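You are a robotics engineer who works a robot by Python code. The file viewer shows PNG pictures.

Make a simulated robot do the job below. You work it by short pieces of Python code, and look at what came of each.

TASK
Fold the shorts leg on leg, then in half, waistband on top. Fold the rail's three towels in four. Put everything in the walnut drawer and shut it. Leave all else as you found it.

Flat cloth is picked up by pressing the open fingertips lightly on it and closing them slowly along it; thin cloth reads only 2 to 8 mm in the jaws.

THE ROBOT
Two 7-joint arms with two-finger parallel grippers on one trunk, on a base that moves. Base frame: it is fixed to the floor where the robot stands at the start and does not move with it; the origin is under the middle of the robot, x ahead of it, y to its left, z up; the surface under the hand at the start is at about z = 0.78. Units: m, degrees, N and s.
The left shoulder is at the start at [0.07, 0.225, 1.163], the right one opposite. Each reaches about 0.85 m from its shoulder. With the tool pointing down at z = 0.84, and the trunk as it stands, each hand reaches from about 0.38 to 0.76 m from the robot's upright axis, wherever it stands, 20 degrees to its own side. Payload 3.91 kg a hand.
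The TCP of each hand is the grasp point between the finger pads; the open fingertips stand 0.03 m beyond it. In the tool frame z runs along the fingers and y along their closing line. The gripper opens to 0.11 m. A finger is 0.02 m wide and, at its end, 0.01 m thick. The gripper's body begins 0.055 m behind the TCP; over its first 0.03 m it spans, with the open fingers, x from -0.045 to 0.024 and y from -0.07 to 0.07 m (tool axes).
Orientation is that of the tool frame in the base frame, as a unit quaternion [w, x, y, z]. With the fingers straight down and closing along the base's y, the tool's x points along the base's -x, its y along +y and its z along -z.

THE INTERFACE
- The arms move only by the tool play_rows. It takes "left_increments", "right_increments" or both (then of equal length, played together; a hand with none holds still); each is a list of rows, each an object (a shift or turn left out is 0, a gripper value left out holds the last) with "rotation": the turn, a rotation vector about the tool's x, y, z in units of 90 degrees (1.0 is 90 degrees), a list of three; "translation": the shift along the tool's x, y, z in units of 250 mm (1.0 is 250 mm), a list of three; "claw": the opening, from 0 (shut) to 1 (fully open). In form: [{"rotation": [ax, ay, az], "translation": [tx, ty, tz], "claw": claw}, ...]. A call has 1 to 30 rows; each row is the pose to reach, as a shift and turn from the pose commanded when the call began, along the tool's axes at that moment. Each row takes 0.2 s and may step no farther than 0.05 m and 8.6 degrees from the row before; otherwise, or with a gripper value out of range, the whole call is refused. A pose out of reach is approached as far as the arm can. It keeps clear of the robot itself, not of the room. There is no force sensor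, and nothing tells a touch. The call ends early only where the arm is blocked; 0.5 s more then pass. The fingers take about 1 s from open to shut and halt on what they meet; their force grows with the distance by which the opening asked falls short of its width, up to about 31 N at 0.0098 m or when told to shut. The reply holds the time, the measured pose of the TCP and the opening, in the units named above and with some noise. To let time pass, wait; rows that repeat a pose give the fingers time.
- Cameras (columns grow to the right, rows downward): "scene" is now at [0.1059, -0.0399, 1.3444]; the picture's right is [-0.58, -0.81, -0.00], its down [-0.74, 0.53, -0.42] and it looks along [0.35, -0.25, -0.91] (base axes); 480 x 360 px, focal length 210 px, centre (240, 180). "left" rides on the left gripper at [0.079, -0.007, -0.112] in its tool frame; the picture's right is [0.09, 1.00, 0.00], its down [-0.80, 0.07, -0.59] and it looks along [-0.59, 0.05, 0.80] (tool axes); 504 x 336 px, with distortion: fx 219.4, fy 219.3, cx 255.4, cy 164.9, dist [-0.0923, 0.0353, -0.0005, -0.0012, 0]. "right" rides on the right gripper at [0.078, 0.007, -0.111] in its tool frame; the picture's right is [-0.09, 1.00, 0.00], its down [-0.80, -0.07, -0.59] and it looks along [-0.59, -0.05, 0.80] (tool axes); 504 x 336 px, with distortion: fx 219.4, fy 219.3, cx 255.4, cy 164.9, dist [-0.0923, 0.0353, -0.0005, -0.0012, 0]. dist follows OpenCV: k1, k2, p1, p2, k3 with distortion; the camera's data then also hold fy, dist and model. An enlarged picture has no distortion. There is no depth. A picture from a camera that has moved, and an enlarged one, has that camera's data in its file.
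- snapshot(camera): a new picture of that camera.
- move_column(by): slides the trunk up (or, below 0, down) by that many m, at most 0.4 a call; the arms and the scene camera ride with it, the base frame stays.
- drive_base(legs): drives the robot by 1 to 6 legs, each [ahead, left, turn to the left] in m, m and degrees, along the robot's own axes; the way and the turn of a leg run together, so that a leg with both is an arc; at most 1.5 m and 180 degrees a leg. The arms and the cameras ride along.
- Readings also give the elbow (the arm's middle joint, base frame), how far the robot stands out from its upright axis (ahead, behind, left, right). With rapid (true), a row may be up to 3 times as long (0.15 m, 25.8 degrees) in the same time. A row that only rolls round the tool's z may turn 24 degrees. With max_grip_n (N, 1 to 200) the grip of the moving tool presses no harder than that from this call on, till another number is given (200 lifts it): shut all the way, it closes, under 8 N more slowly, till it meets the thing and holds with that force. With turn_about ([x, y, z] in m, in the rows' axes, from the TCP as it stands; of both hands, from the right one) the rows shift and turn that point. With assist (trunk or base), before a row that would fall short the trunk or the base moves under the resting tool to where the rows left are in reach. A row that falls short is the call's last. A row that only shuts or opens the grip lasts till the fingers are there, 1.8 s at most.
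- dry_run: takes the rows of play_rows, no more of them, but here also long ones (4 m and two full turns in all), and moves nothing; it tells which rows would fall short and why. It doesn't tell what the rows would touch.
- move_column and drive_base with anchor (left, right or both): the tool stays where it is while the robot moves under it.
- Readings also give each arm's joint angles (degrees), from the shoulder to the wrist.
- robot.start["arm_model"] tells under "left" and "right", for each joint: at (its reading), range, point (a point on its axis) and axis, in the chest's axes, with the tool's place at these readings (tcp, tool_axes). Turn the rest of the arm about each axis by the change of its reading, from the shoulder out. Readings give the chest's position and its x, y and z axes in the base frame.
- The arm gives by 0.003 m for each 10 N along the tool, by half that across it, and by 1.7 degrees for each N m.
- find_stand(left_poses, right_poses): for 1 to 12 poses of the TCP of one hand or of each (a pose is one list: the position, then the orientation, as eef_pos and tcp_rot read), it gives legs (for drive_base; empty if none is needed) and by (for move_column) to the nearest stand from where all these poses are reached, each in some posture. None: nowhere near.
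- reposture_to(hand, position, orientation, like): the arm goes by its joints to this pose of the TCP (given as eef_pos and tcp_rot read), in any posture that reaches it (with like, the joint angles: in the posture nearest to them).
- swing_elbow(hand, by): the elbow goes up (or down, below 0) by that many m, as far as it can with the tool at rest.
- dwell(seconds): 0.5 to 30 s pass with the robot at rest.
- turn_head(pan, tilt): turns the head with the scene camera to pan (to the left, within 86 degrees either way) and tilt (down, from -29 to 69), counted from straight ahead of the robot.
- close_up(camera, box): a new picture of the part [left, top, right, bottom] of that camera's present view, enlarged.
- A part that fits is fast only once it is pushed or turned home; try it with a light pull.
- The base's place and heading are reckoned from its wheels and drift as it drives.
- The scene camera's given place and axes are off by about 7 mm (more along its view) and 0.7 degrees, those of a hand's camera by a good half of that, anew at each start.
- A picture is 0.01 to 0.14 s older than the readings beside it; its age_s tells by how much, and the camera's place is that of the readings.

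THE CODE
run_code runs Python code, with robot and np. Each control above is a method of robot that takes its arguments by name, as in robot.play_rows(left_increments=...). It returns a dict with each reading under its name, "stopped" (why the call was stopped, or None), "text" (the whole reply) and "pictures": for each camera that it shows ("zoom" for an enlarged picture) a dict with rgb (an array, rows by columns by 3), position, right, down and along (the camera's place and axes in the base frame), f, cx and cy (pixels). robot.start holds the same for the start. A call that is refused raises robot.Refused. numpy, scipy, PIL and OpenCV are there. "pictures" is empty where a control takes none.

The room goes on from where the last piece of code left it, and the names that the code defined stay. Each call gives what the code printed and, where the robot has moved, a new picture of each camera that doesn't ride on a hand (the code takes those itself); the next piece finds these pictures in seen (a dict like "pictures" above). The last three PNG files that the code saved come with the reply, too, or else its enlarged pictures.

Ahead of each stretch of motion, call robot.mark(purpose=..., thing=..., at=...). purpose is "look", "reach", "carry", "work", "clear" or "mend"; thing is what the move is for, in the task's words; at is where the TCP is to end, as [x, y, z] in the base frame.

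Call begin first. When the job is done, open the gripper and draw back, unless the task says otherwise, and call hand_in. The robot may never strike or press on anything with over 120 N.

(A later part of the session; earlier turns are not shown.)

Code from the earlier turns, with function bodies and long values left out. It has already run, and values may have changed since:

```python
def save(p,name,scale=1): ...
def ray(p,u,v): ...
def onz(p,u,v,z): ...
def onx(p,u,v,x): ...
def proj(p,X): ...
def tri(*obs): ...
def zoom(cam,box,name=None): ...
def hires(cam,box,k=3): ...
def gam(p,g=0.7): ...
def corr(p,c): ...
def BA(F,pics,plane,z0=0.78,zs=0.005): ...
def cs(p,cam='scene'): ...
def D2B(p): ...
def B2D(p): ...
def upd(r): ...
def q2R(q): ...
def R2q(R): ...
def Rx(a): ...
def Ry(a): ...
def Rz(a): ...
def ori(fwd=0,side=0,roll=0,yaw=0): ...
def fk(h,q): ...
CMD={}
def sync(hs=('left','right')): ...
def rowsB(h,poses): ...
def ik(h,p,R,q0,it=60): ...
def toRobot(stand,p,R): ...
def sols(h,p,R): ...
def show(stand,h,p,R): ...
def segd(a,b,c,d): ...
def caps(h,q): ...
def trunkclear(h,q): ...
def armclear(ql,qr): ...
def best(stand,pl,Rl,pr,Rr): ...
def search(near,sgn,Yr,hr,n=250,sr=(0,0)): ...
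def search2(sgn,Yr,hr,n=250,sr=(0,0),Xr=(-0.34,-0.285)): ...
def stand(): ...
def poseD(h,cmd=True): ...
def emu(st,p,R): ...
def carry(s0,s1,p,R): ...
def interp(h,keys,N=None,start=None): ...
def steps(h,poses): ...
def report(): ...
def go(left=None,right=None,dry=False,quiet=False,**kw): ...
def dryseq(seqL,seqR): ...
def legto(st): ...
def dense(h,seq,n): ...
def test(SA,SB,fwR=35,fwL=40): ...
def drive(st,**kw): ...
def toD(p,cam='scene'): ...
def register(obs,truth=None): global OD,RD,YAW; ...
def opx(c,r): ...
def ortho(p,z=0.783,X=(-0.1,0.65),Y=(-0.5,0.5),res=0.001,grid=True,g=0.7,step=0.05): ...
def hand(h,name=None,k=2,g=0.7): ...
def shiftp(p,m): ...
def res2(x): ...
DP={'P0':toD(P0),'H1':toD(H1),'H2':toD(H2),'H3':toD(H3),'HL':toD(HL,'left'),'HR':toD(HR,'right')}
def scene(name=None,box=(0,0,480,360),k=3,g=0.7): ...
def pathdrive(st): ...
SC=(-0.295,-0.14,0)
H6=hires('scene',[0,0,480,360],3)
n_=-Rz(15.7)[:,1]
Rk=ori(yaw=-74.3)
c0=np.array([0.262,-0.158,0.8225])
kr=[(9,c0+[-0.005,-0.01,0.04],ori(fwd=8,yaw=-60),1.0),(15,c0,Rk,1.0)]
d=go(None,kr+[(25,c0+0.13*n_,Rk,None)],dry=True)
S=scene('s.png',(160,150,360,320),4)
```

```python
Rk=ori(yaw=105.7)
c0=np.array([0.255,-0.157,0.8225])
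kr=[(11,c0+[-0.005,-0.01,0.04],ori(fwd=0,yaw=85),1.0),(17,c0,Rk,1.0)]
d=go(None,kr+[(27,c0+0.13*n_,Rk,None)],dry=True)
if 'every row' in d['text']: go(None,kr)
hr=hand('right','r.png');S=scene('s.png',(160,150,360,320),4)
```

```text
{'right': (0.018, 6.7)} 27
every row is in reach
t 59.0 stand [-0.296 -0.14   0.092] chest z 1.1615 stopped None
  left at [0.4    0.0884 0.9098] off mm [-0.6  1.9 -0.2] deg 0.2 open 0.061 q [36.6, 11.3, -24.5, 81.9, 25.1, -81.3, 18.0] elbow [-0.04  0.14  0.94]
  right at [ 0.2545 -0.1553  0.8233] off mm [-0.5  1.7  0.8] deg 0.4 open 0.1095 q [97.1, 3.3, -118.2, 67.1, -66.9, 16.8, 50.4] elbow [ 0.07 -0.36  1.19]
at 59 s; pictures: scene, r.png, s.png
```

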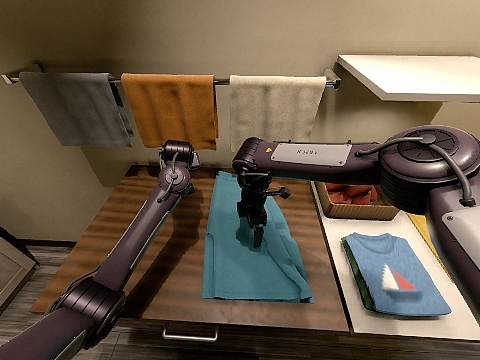

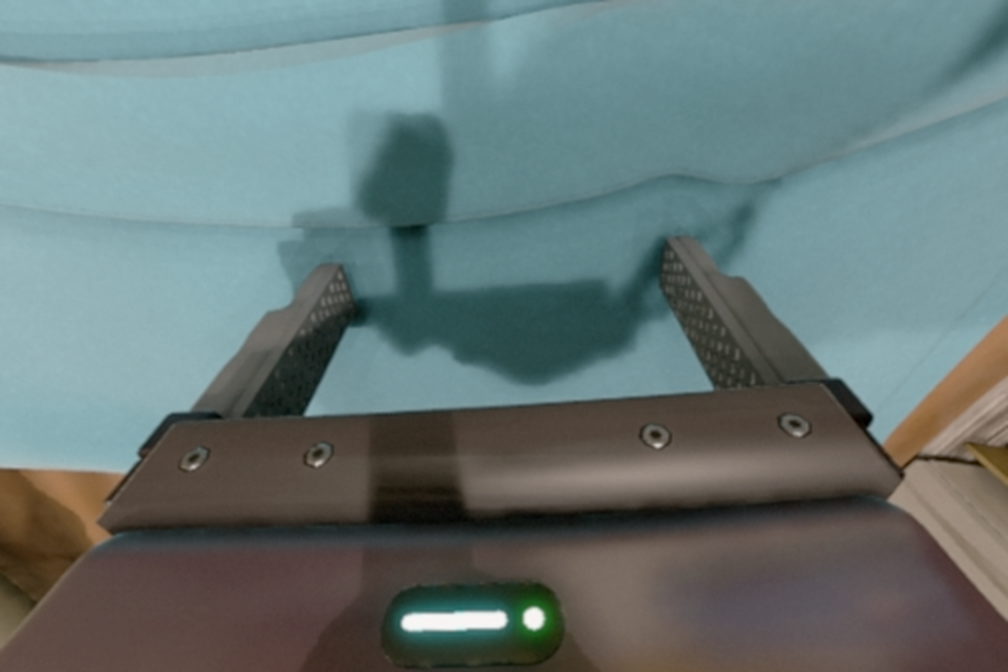

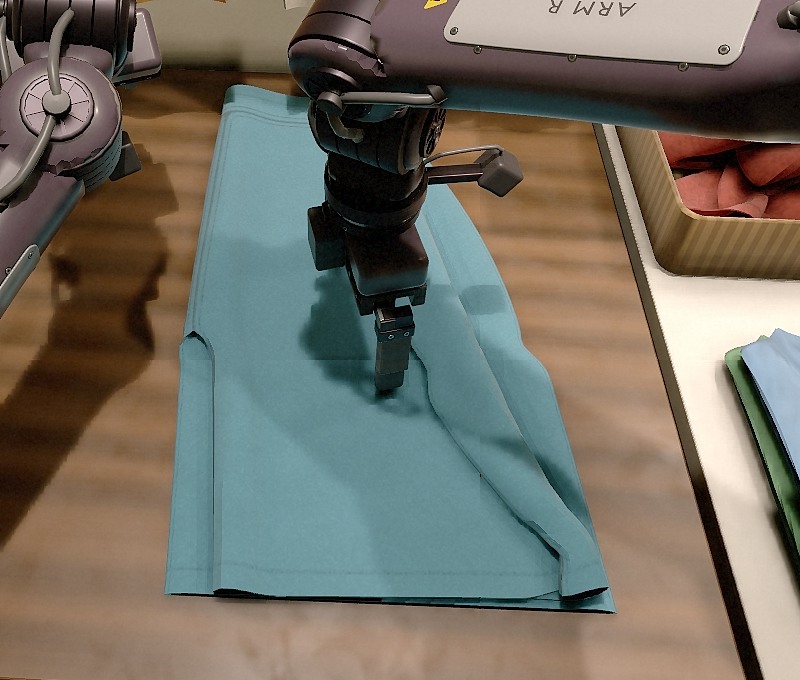

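```python
robot.mark(purpose='work',thing='shorts: stroke the side edge flat',at=[float(x) for x in D2B(c0+0.135*n_)])
c1=c0+[0,0,-0.002]
go(None,[(2,c1+0.012*n_,None,None),(10,c1+0.095*n_,None,None)])
hr=hand('right','r.png');S=scene('s.png',(160,150,360,320),4)
```

```text
t 61.5 stand [-0.296 -0.14   0.092] chest z 1.1622 stopped None
  left at [0.4    0.0879 0.9099] off mm [-0.6  1.4 -0.1] deg 0.1 open 0.061 q [36.6, 11.3, -24.5, 81.9, 25.1, -81.3, 18.0] elbow [-0.04  0.14  0.94]
  right at [ 0.2805 -0.2481  0.8217] off mm [-0.2  0.3  1.2] deg 0.3 open 0.1095 q [98.9, 14.0, -122.4, 69.4, -64.2, 18.1, 41.6] elbow [ 0.07 -0.42  1.2 ]
at 61 s; pictures: scene, r.png, s.png
```

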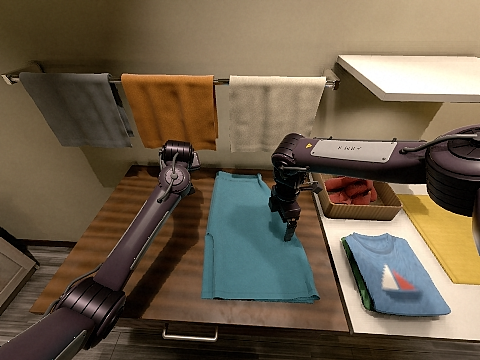

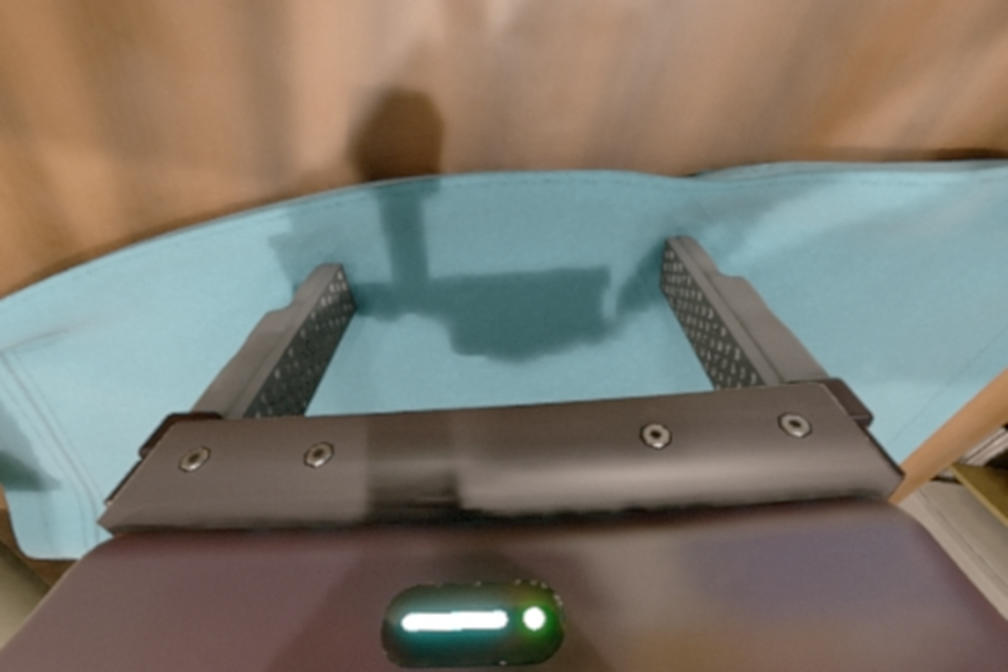

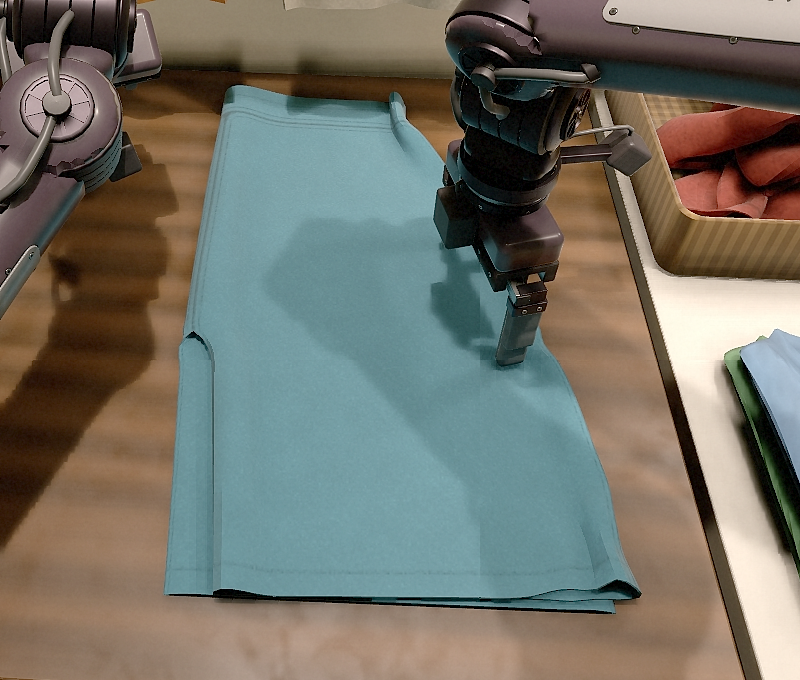

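```python
print('shelf',tri((DP['H1'],1003,93),(DP['H6'],1154,278),(DP['H5'],1053,231),(DP['H4'],1160,168)))
S=scene();save(ortho(S,0.789,Y=(-0.45,0.15)),'o.png')
def oL(t): return ori(fwd=t,roll=-90)
def oR(t): return ori(fwd=t,roll=90)
XM=0.29
for SD in [(-0.425,-0.17,0),(-0.445,-0.17,0)]:
    s0=stand();dx=SD[0]-s0[0]
    sL=[([0.31,-0.02,0.87],ori(fwd=10,roll=-70)),([XM,-0.05,0.8135],oL(0)),([0.28,-0.06,0.95],oL(10)),([0.27,-0.085,1.06],oL(28)),([0.17,-0.085,0.93],oL(40))]
    sR=[([0.285,-0.25,0.83],ori(roll=98)),([XM,-0.25,0.8135],oR(0)),([0.28,-0.26,0.95],oR(10)),([0.27,-0.285,1.06],oR(28)),([0.17,-0.285,0.93],oR(40))]
    SD=(SD[0],s0[1],s0[2])
    for x,z,t in[(0.0,0.85,50),(-0.012,0.815,60),(-0.07,0.83,60)]:
        sL.append(emu(SD,[x,-0.085,z],oL(t)));sR.append(emu(SD,[x,-0.285,z],oR(t)))
    n=[4,3,4,4,4,3,3,3];print(np.cumsum(n));dryseq(dense('left',sL,n),dense('right',sR,n))
```

```text
shelf (array([ 0.2896, -0.3973,  1.2159]), [0.003, 0.0009, 0.0008, 0.0017])
[ 4  7 11 15 19 22 25 28]
left hand would fall short: row 25, 26, 27, 28 (row 25: joint 5 at its end (1 is at the shoulder); short by 0.012 m and 3.0 degrees; another posture of the arm reaches the last pose; with assist the robot looks for a place from which the rows are in reach)
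[ 4  7 11 15 19 22 25 28]
left hand would fall short: row 25, 26, 27, 28 (row 25: the arm would meet the robot's body; short by 0.003 m and 1.0 degrees; another posture of the arm reaches the last pose; with assist the robot looks for a place from which the rows are in reach)
at 61 s; pictures: scene, o.png
```

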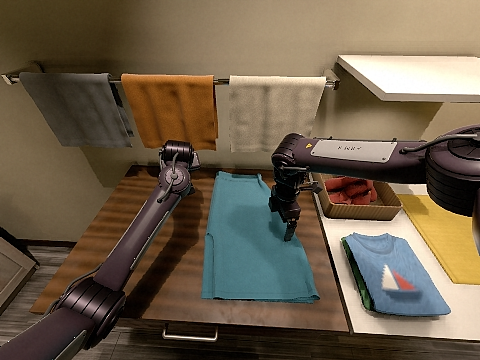

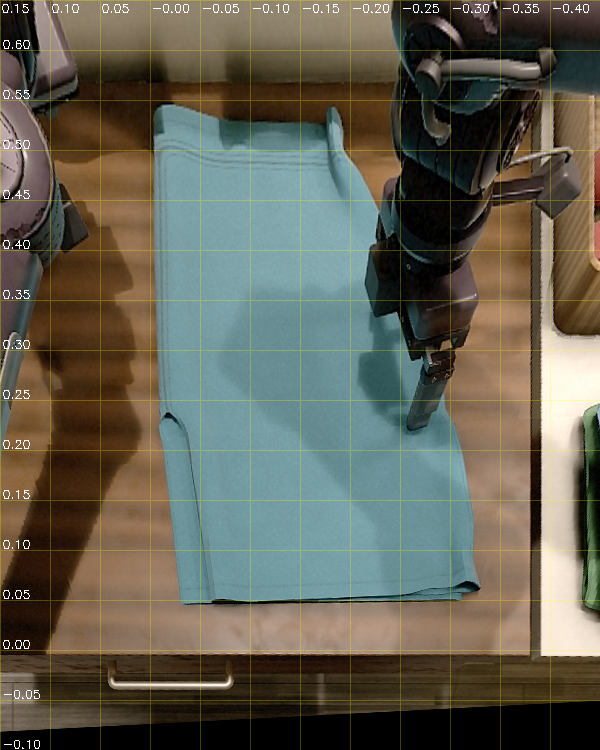

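```python
robot.mark(purpose='reach',thing='shorts (middle, for the half fold)',at=[float(x) for x in D2B([XM,-0.05,0.8135])])
kl=[(11,[0.297,-0.04,0.85],ori(fwd=4,roll=-82),0.92),(16,[XM,-0.05,0.8135],oL(0),0.92)]
kr=[(3,[0.282,-0.247,0.83],None,None),(11,[XM,-0.243,0.83],oR(0),0.92),(16,[XM,-0.243,0.8135],oR(0),0.92)]
d=go(kl,kr,dry=True)
if 'every row' in d['text']:
    go(kl,kr)
hl=hand('left','l.png');hr=hand('right','r.png')
```

```text
{'left': (0.02, 9.9), 'right': (0.005, 2.0)} 16
every row is in reach
Traceback (most recent call last):
  File "code38", line 7, in <module>
    go(kl,kr)
    ~~^^^^^^^
  File "code15", line 51, in go
    r=robot.play_rows(**{h+'_increments':rowsB(h,PS[h][a_:b_]) for h in PS},**kw);upd(r)
Refused: row 1 steps farther than a row can; nothing moved
at 61 s; pictures: scene
```

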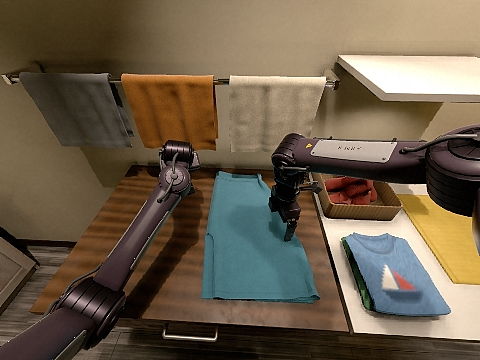

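```python
def safe(kl,kr,**kw):
    d=go(kl,kr,dry=True)
    if 'every row' in d['text']: go(kl,kr,**kw);return True
    return False
kl=[(14,[0.297,-0.04,0.85],ori(fwd=4,roll=-82),0.92),(19,[XM,-0.05,0.8135],oL(0),0.92)]
kr=[(4,[0.282,-0.247,0.83],None,None),(14,[XM,-0.243,0.83],oR(0),0.92),(19,[XM,-0.243,0.8135],oR(0),0.92)]
safe(kl,kr)
hl=hand('left','l.png');hr=hand('right','r.png')
```

```text
{'left': (0.016, 7.8), 'right': (0.005, 1.6)} 19
every row is in reach
t 66.0 stand [-0.296 -0.14   0.092] chest z 1.1623 stopped None
  left at [ 0.29   -0.0494  0.8157] off mm [-0.   0.6  2.2] deg 0.3 open 0.1008 q [32.8, -11.8, -2.3, 72.4, -28.7, -107.7, -54.3] elbow [-0.05  0.02  0.93]
  right at [ 0.2896 -0.2433  0.8153] off mm [-0.4 -0.3  1.8] deg 0.2 open 0.1008 q [95.5, 12.6, -119.0, 64.0, -66.7, 16.6, 53.9] elbow [ 0.07 -0.41  1.18]
at 66 s; pictures: scene, l.png, r.png
```

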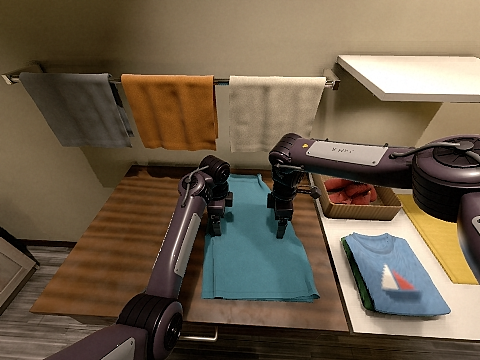

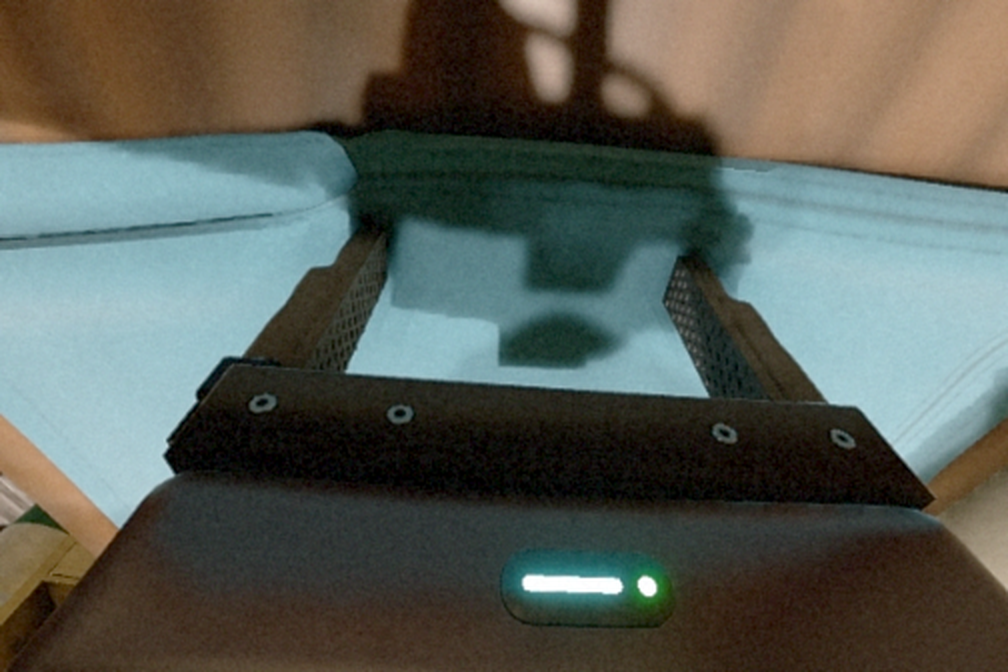

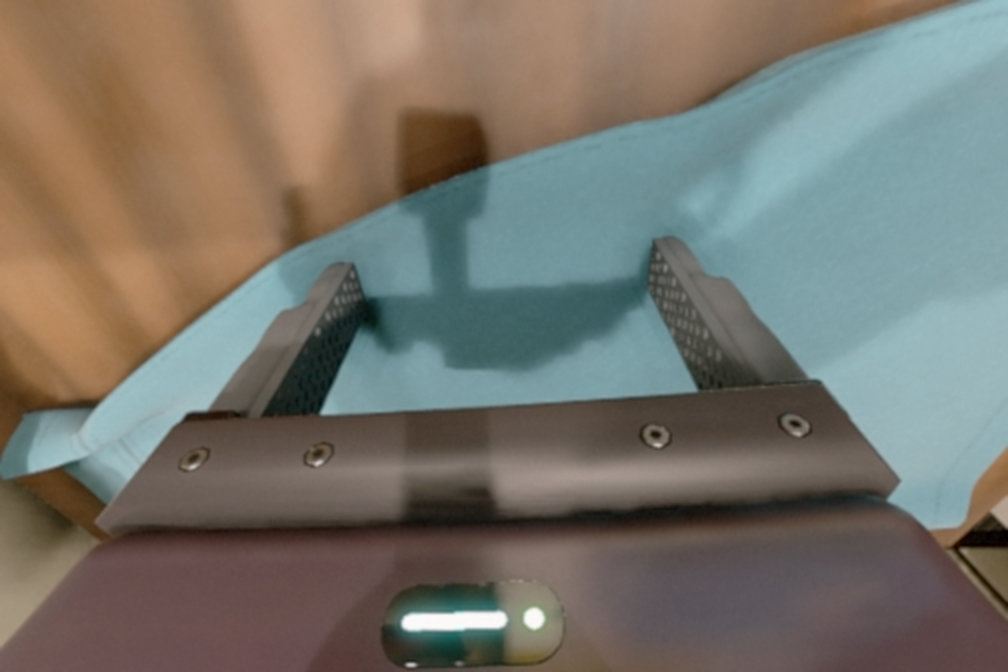

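```python
def grip(vals,hs=('left','right'),**kw):
    r=robot.play_rows(**{h+'_increments':[{'claw':float(v)} for v in vals] for h in hs},**kw);upd(r)
    for h in hs: CMD[h][2]=float(vals[-1])
    report()
grip([0.75,0.58,0.42,0.26,0.1,0.0])
hl=hand('left','l.png');hr=hand('right','r.png');S=scene('s.png',(160,150,360,320),4)
```

```text
t 71.9 stand [-0.296 -0.14   0.092] chest z 1.1623 stopped None
  left at [ 0.2892 -0.0496  0.8161] off mm [-0.8  0.4  2.6] deg 0.2 open 0.013 q [32.8, -11.8, -2.5, 72.3, -28.6, -107.9, -54.1] elbow [-0.05  0.02  0.93]
  right at [ 0.2894 -0.2432  0.8153] off mm [-0.6 -0.2  1.8] deg 0.2 open 0.008 q [95.4, 12.6, -118.8, 64.0, -66.8, 16.5, 53.8] elbow [ 0.07 -0.41  1.18]
at 72 s; pictures: scene, l.png, r.png, s.png
```

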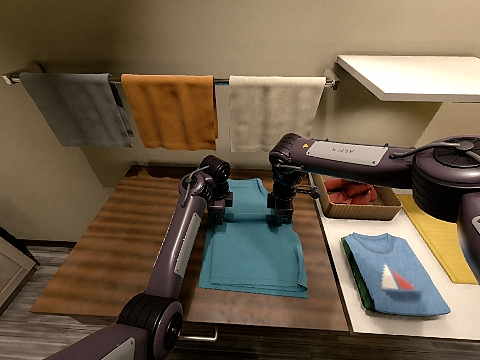

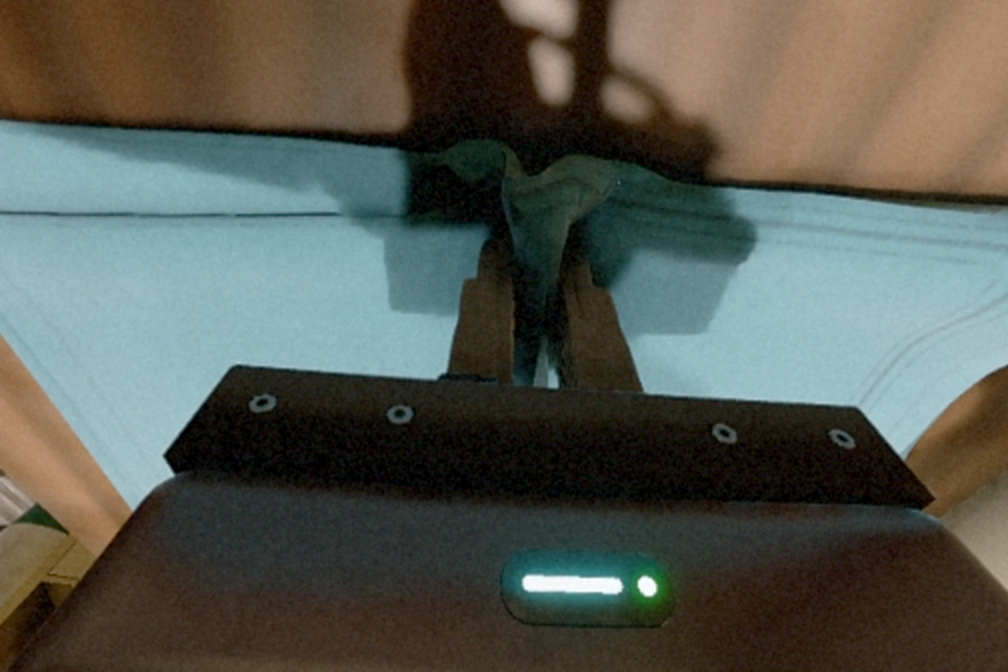

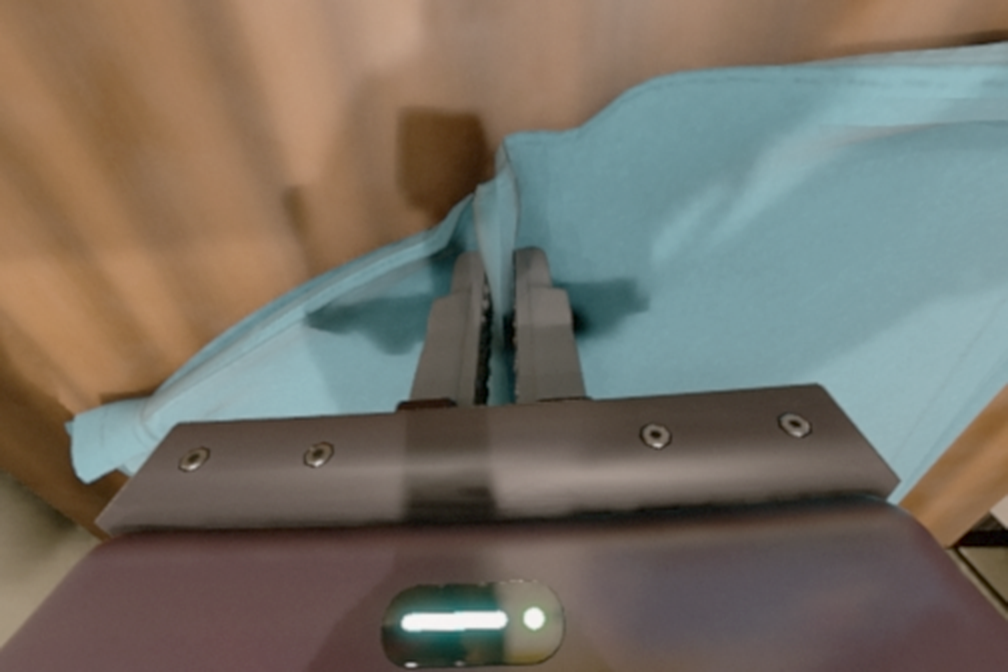

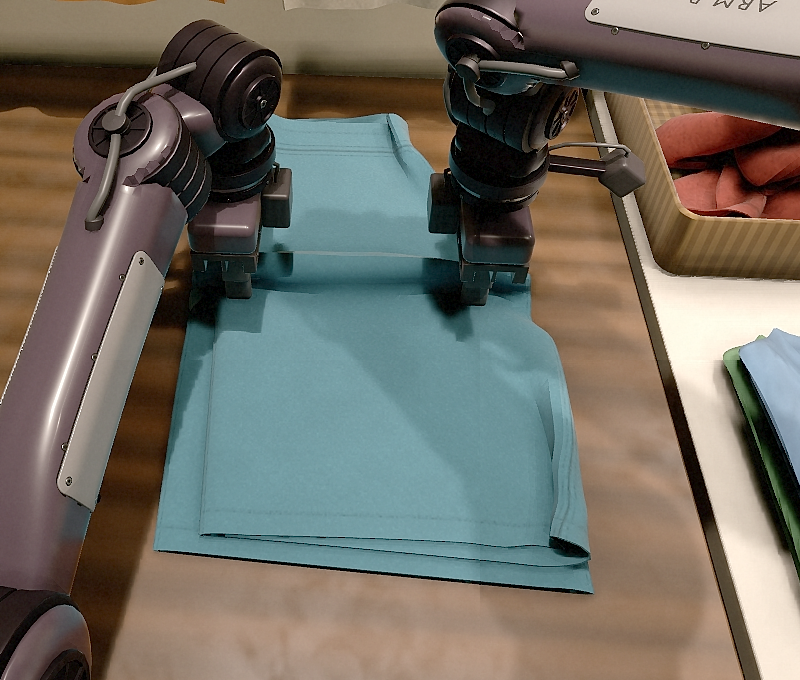

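```python
robot.mark(purpose='work',thing='shorts: fold in half',at=[float(x) for x in D2B([0.27,-0.085,1.06])])
safe([(6,[XM,-0.05,0.875],None,None)],[(6,[XM,-0.243,0.875],None,None)])
hl=hand('left','l.png');hr=hand('right','r.png');S=scene('s.png',(160,150,360,320),4)
```

```text
{'left': (0.013, 0.0), 'right': (0.013, 0.0)} 6
every row is in reach
t 74.3 stand [-0.296 -0.14   0.092] chest z 1.1621 stopped None
  left at [ 0.2898 -0.0495  0.8747] off mm [-0.2  0.5 -0.3] deg 0.3 open 0.0127 q [35.5, -13.1, -3.7, 77.8, -19.8, -115.7, -61.4] elbow [-0.04  0.02  0.94]
  right at [ 0.2896 -0.2422  0.8754] off mm [-0.4  0.8  0.4] deg 0.2 open 0.008 q [102.5, 14.0, -117.7, 68.1, -71.2, 20.1, 54.8] elbow [ 0.07 -0.42  1.22]
at 74 s; pictures: scene, l.png, r.png, s.png
```

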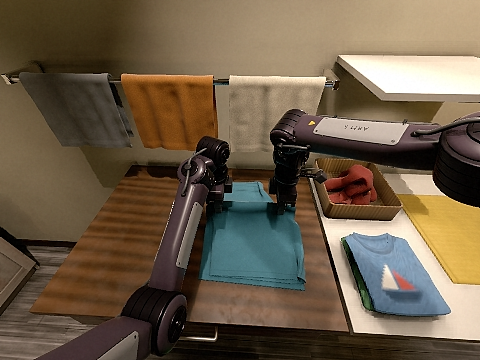

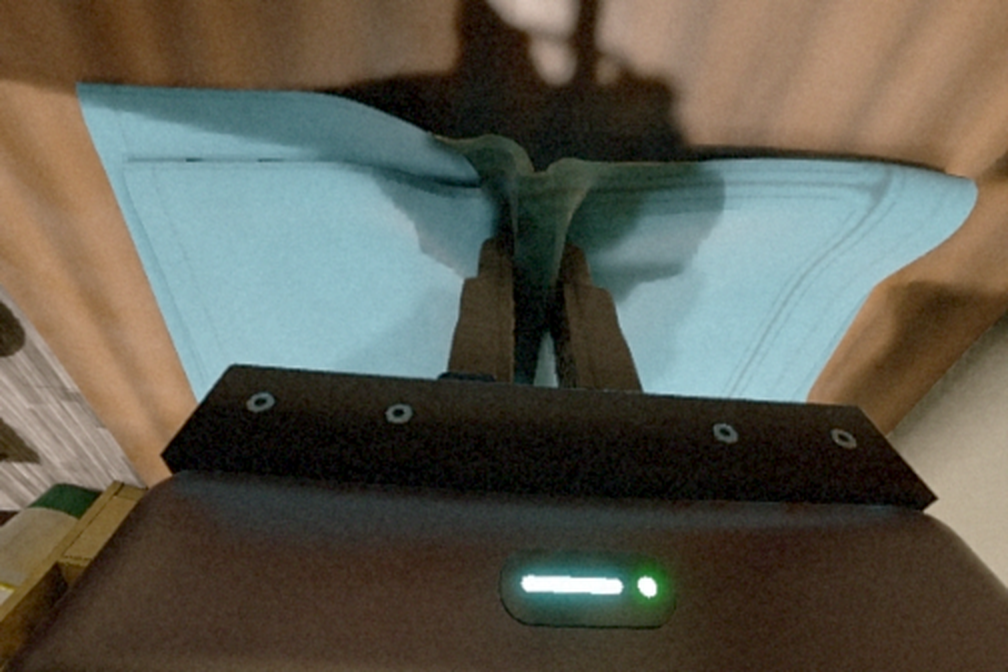

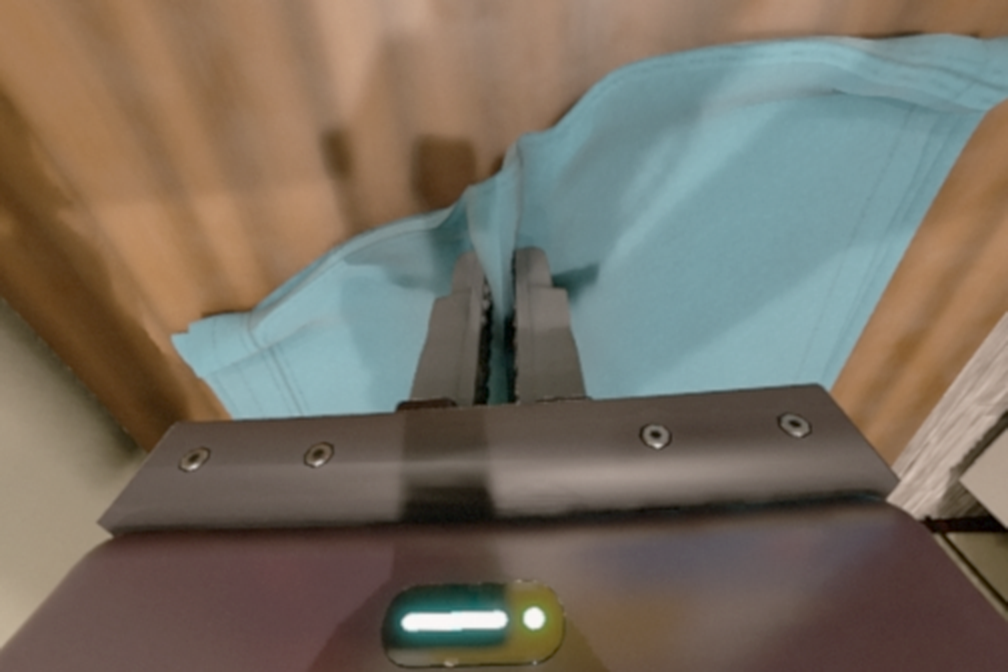

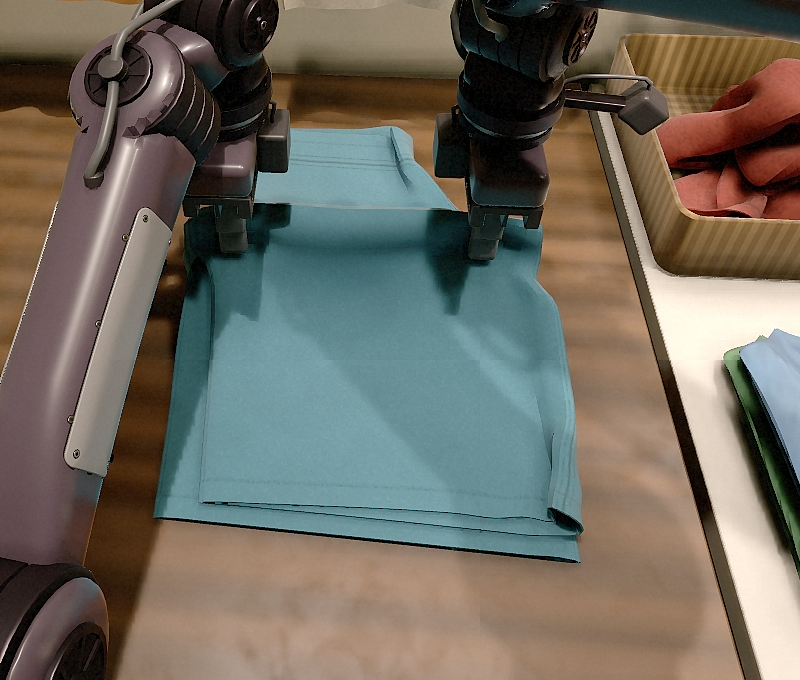

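```python
a=zoom('right',[190,50,316,134]);save(gam(a,0.7),'a.png',2)
b=zoom('left',[200,50,326,134]);save(gam(b,0.5),'b.png',2)
```

```text
at 74 s; pictures: a.png, b.png
```

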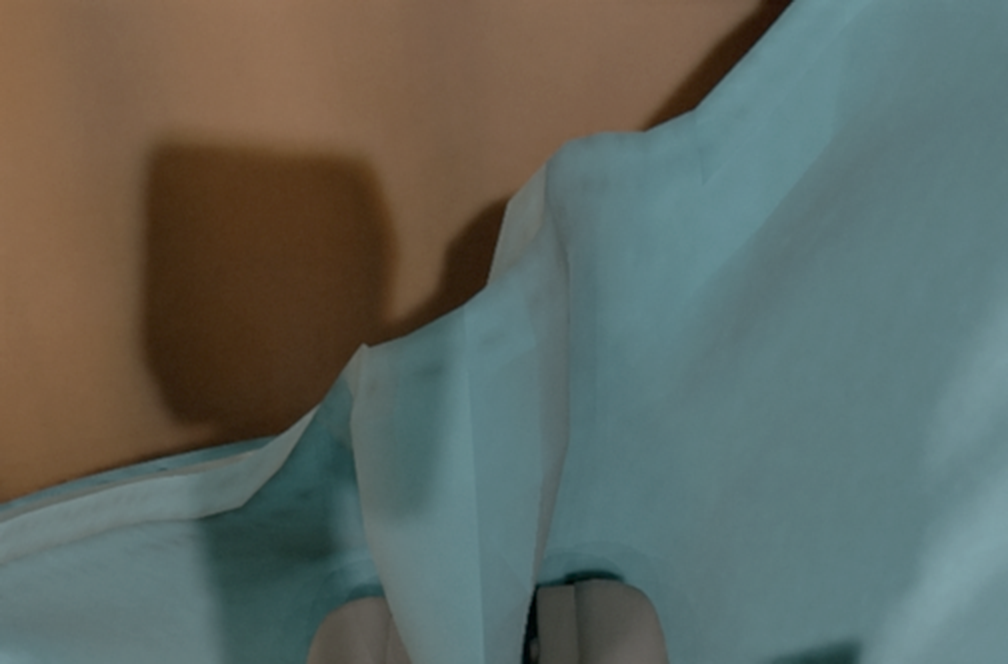

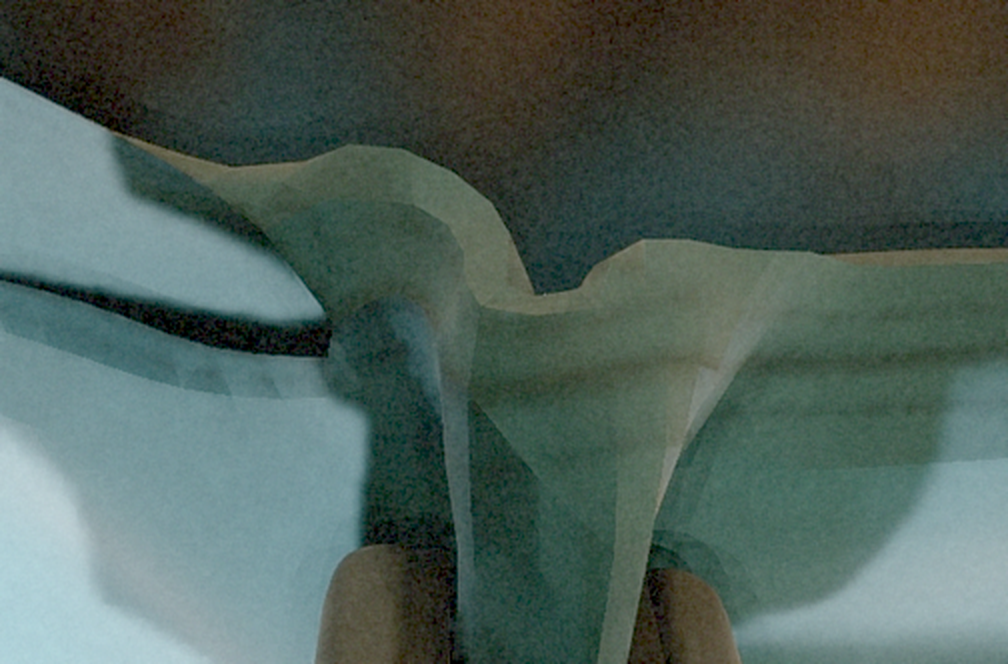

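```python
kl=[(7,[0.285,-0.06,0.96],oL(12),None),(15,[0.27,-0.088,1.06],oL(28),None)]
kr=[(7,[0.285,-0.253,0.96],oR(12),None),(15,[0.27,-0.281,1.06],oR(28),None)]
safe(kl,kr)
hl=hand('left','l.png');hr=hand('right','r.png');S=scene('s.png',(140,90,380,320),4)
```

```text
{'left': (0.016, 2.0), 'right': (0.016, 2.0)} 15
left hand would fall short: row 5, 6, 7, 8, 9, 10, 11, 12, 13, 14, 15 (row 5: joint 6 at its end (1 is at the shoulder); short by 0.016 m and 1.0 degrees; another posture of the arm reaches the last pose; with assist the robot looks for a place from which the rows are in reach)
at 74 s; pictures: scene, l.png, r.png, s.png
```

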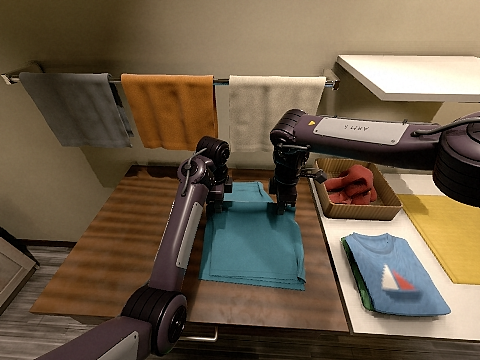

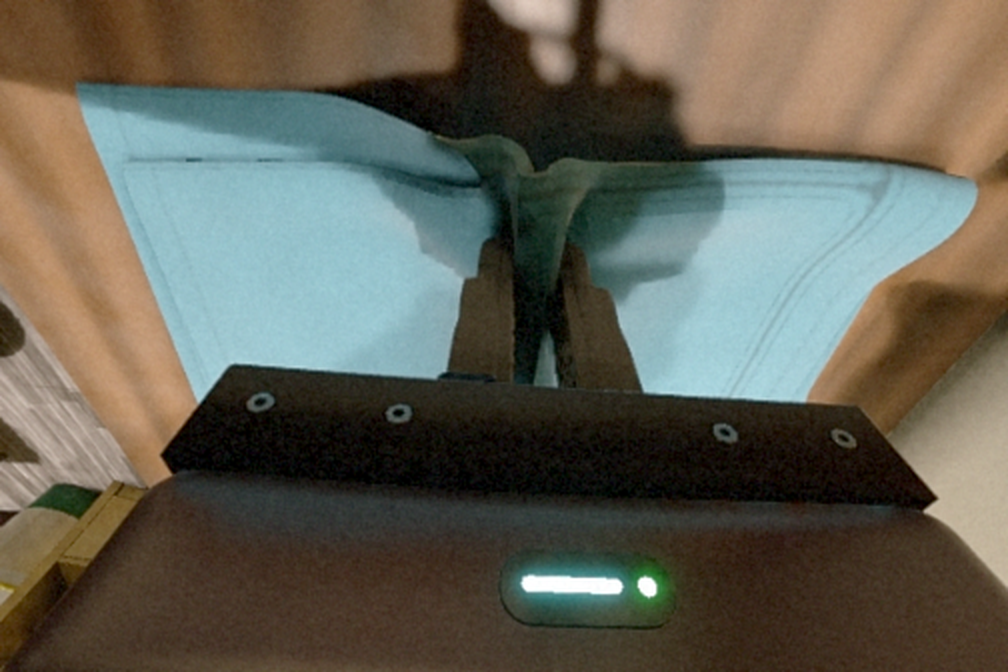

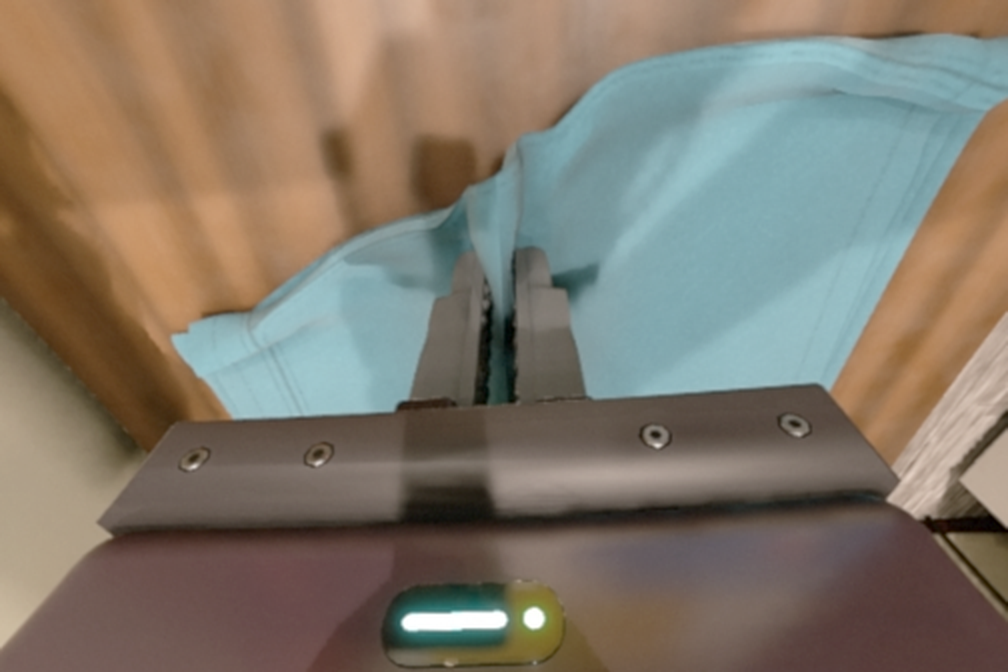

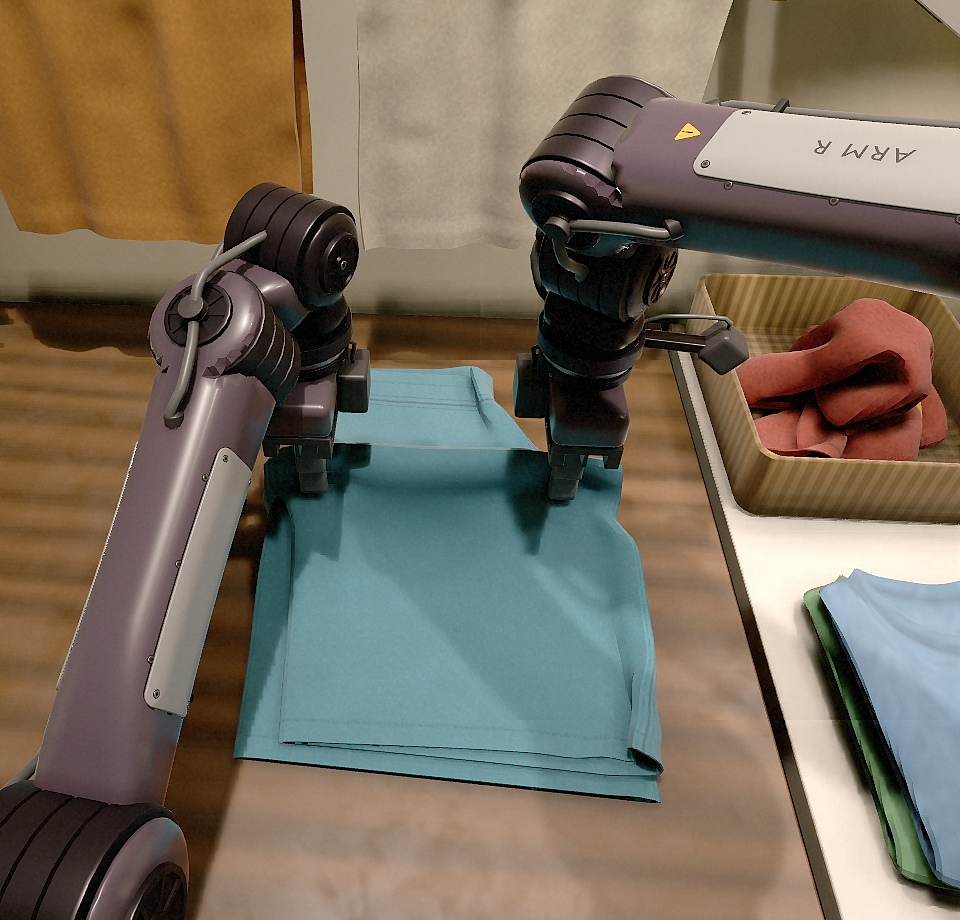

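```python
for t1,t2 in[(22,42),(28,50)]:
    kl=[(7,[0.285,-0.06,0.95],oL(t1),None),(15,[0.28,-0.088,1.055],oL(t2),None),(24,[0.17,-0.088,0.92],oL(t2),None)]
    kr=[(7,[0.285,-0.253,0.95],oR(t1),None),(15,[0.28,-0.281,1.055],oR(t2),None),(24,[0.17,-0.281,0.92],oR(t2),None)]
    go(kl,kr,dry=True)
```

```text
{'left': (0.027, 3.1), 'right': (0.027, 3.1)} 24
every row is in reach
{'left': (0.027, 4.0), 'right': (0.027, 4.0)} 24
every row is in reach
at 74 s; pictures: scene
```

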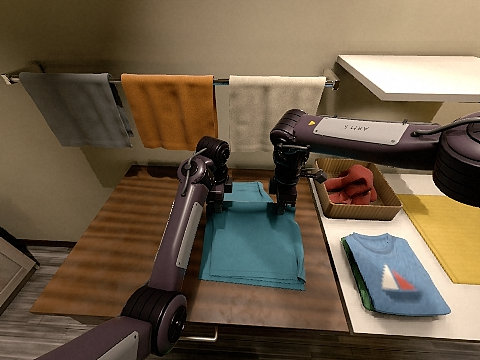

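```python
kl=[(7,[0.283,-0.06,0.95],oL(22),None),(16,[0.272,-0.085,1.055],oL(42),None)]
kr=[(7,[0.283,-0.253,0.95],oR(22),None),(16,[0.272,-0.278,1.055],oR(42),None)]
safe(kl,kr)
hl=hand('left','l.png');hr=hand('right','r.png');S=scene('s.png',(140,90,380,320),4)
```

```text
{'left': (0.015, 3.1), 'right': (0.015, 3.1)} 16
every row is in reach
t 78.7 stand [-0.296 -0.14   0.092] chest z 1.1624 stopped None
  left at [ 0.2709 -0.0836  1.055 ] off mm [-1.1  1.4  0. ] deg 0.3 open 0.0065 q [34.2, -4.6, -20.8, 111.6, -23.8, -107.2, -47.3] elbow [-0.04  0.06  0.93]
  right at [ 0.2709 -0.2766  1.056 ] off mm [-1.1  1.4  1. ] deg 0.2 open 0.0075 q [124.6, 38.9, -110.6, 113.5, -68.9, -15.6, 72.8] elbow [-0.02 -0.54  1.3 ]
at 80 s; pictures: scene, l.png, r.png, s.png
```

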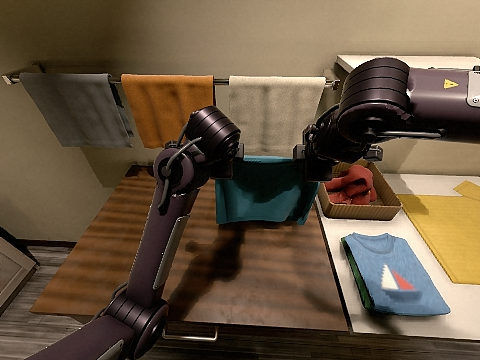

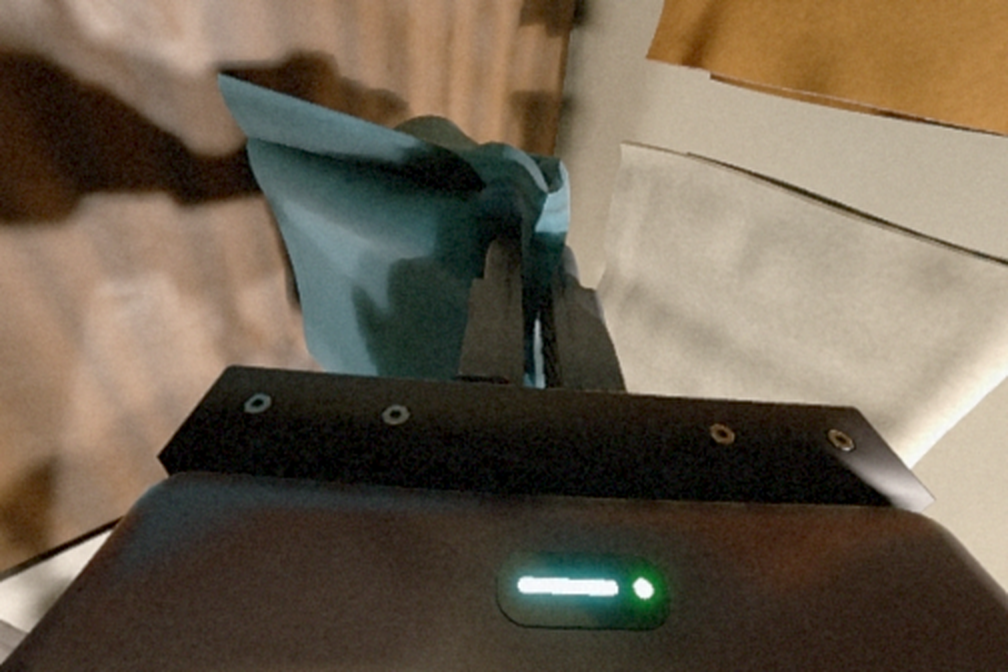

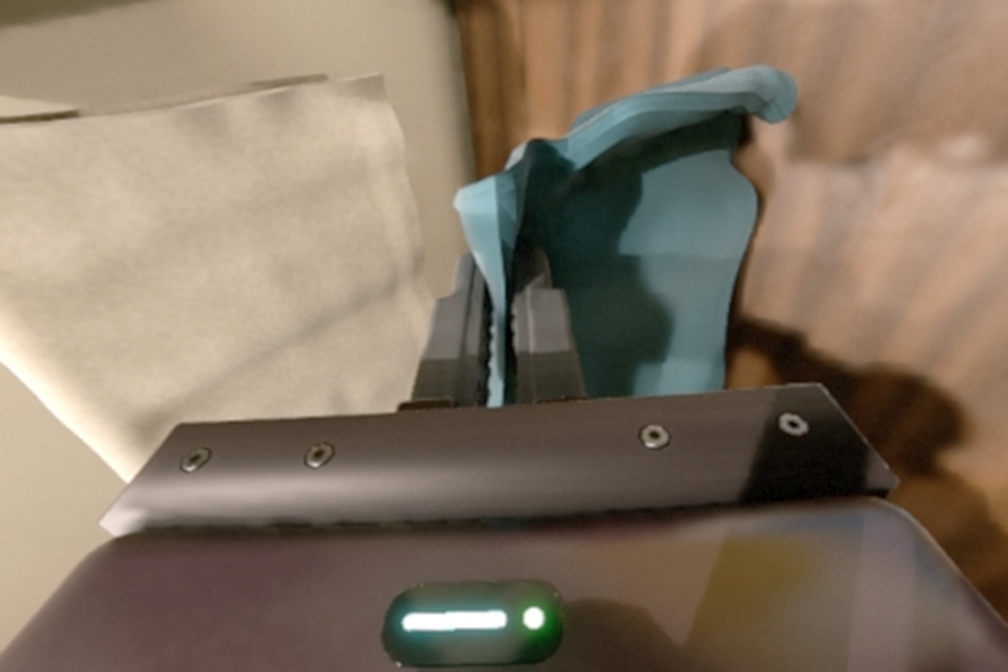

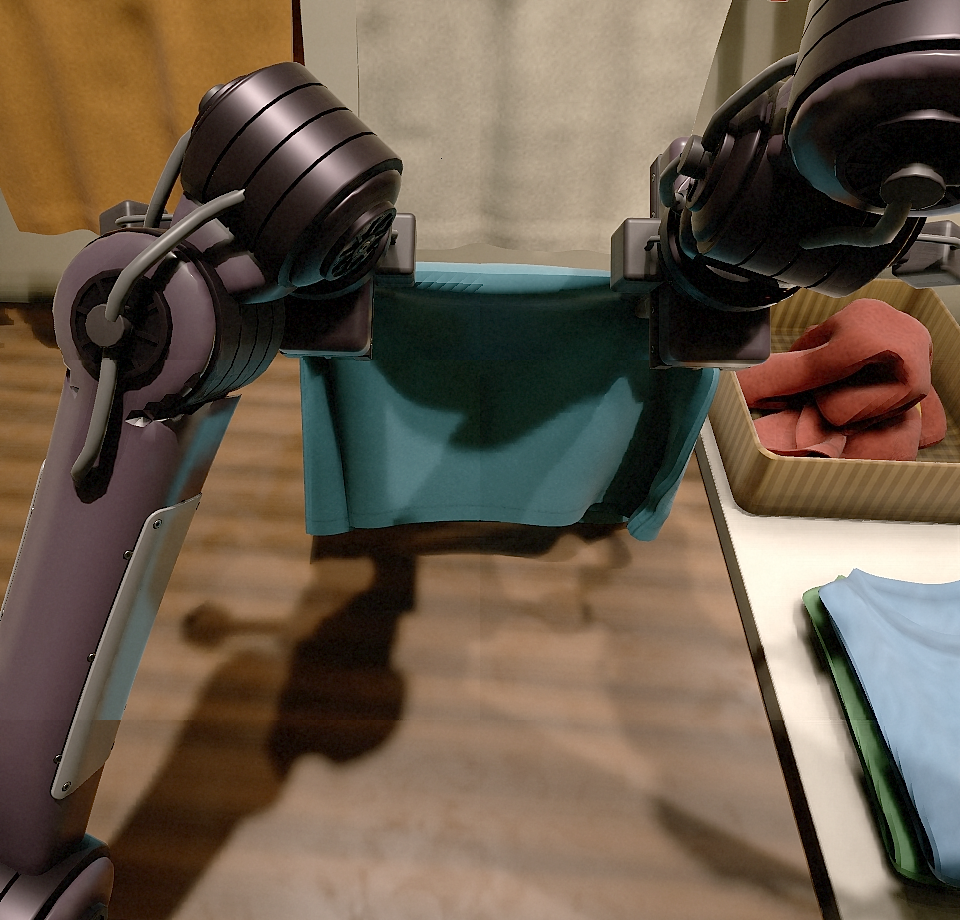

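```python
print('bottom leg inner corner',tri((hl,110,37),(S,306,535)))
print('top leg inner corner',tri((hl,124,70),(S,349,532)))
print('outer corner',tri((hr,390,61),(S,636,539)))
a=zoom('right',[220,10,420,143]);save(gam(a,0.6),'a.png',2)
b=zoom('left',[95,15,305,155]);save(gam(b,0.6),'b.png',2)
c=scene('c.png',(205,170,325,235),6,0.55)
```

```text
bottom leg inner corner (array([ 0.2484, -0.0459,  0.8246]), [0.0001, 0.0001])
top leg inner corner (array([ 0.2535, -0.0801,  0.8252]), [0.0013, 0.0013])
outer corner (array([ 0.2549, -0.2977,  0.8321]), [0.0029, 0.0029])
at 80 s; pictures: a.png, b.png, c.png
```

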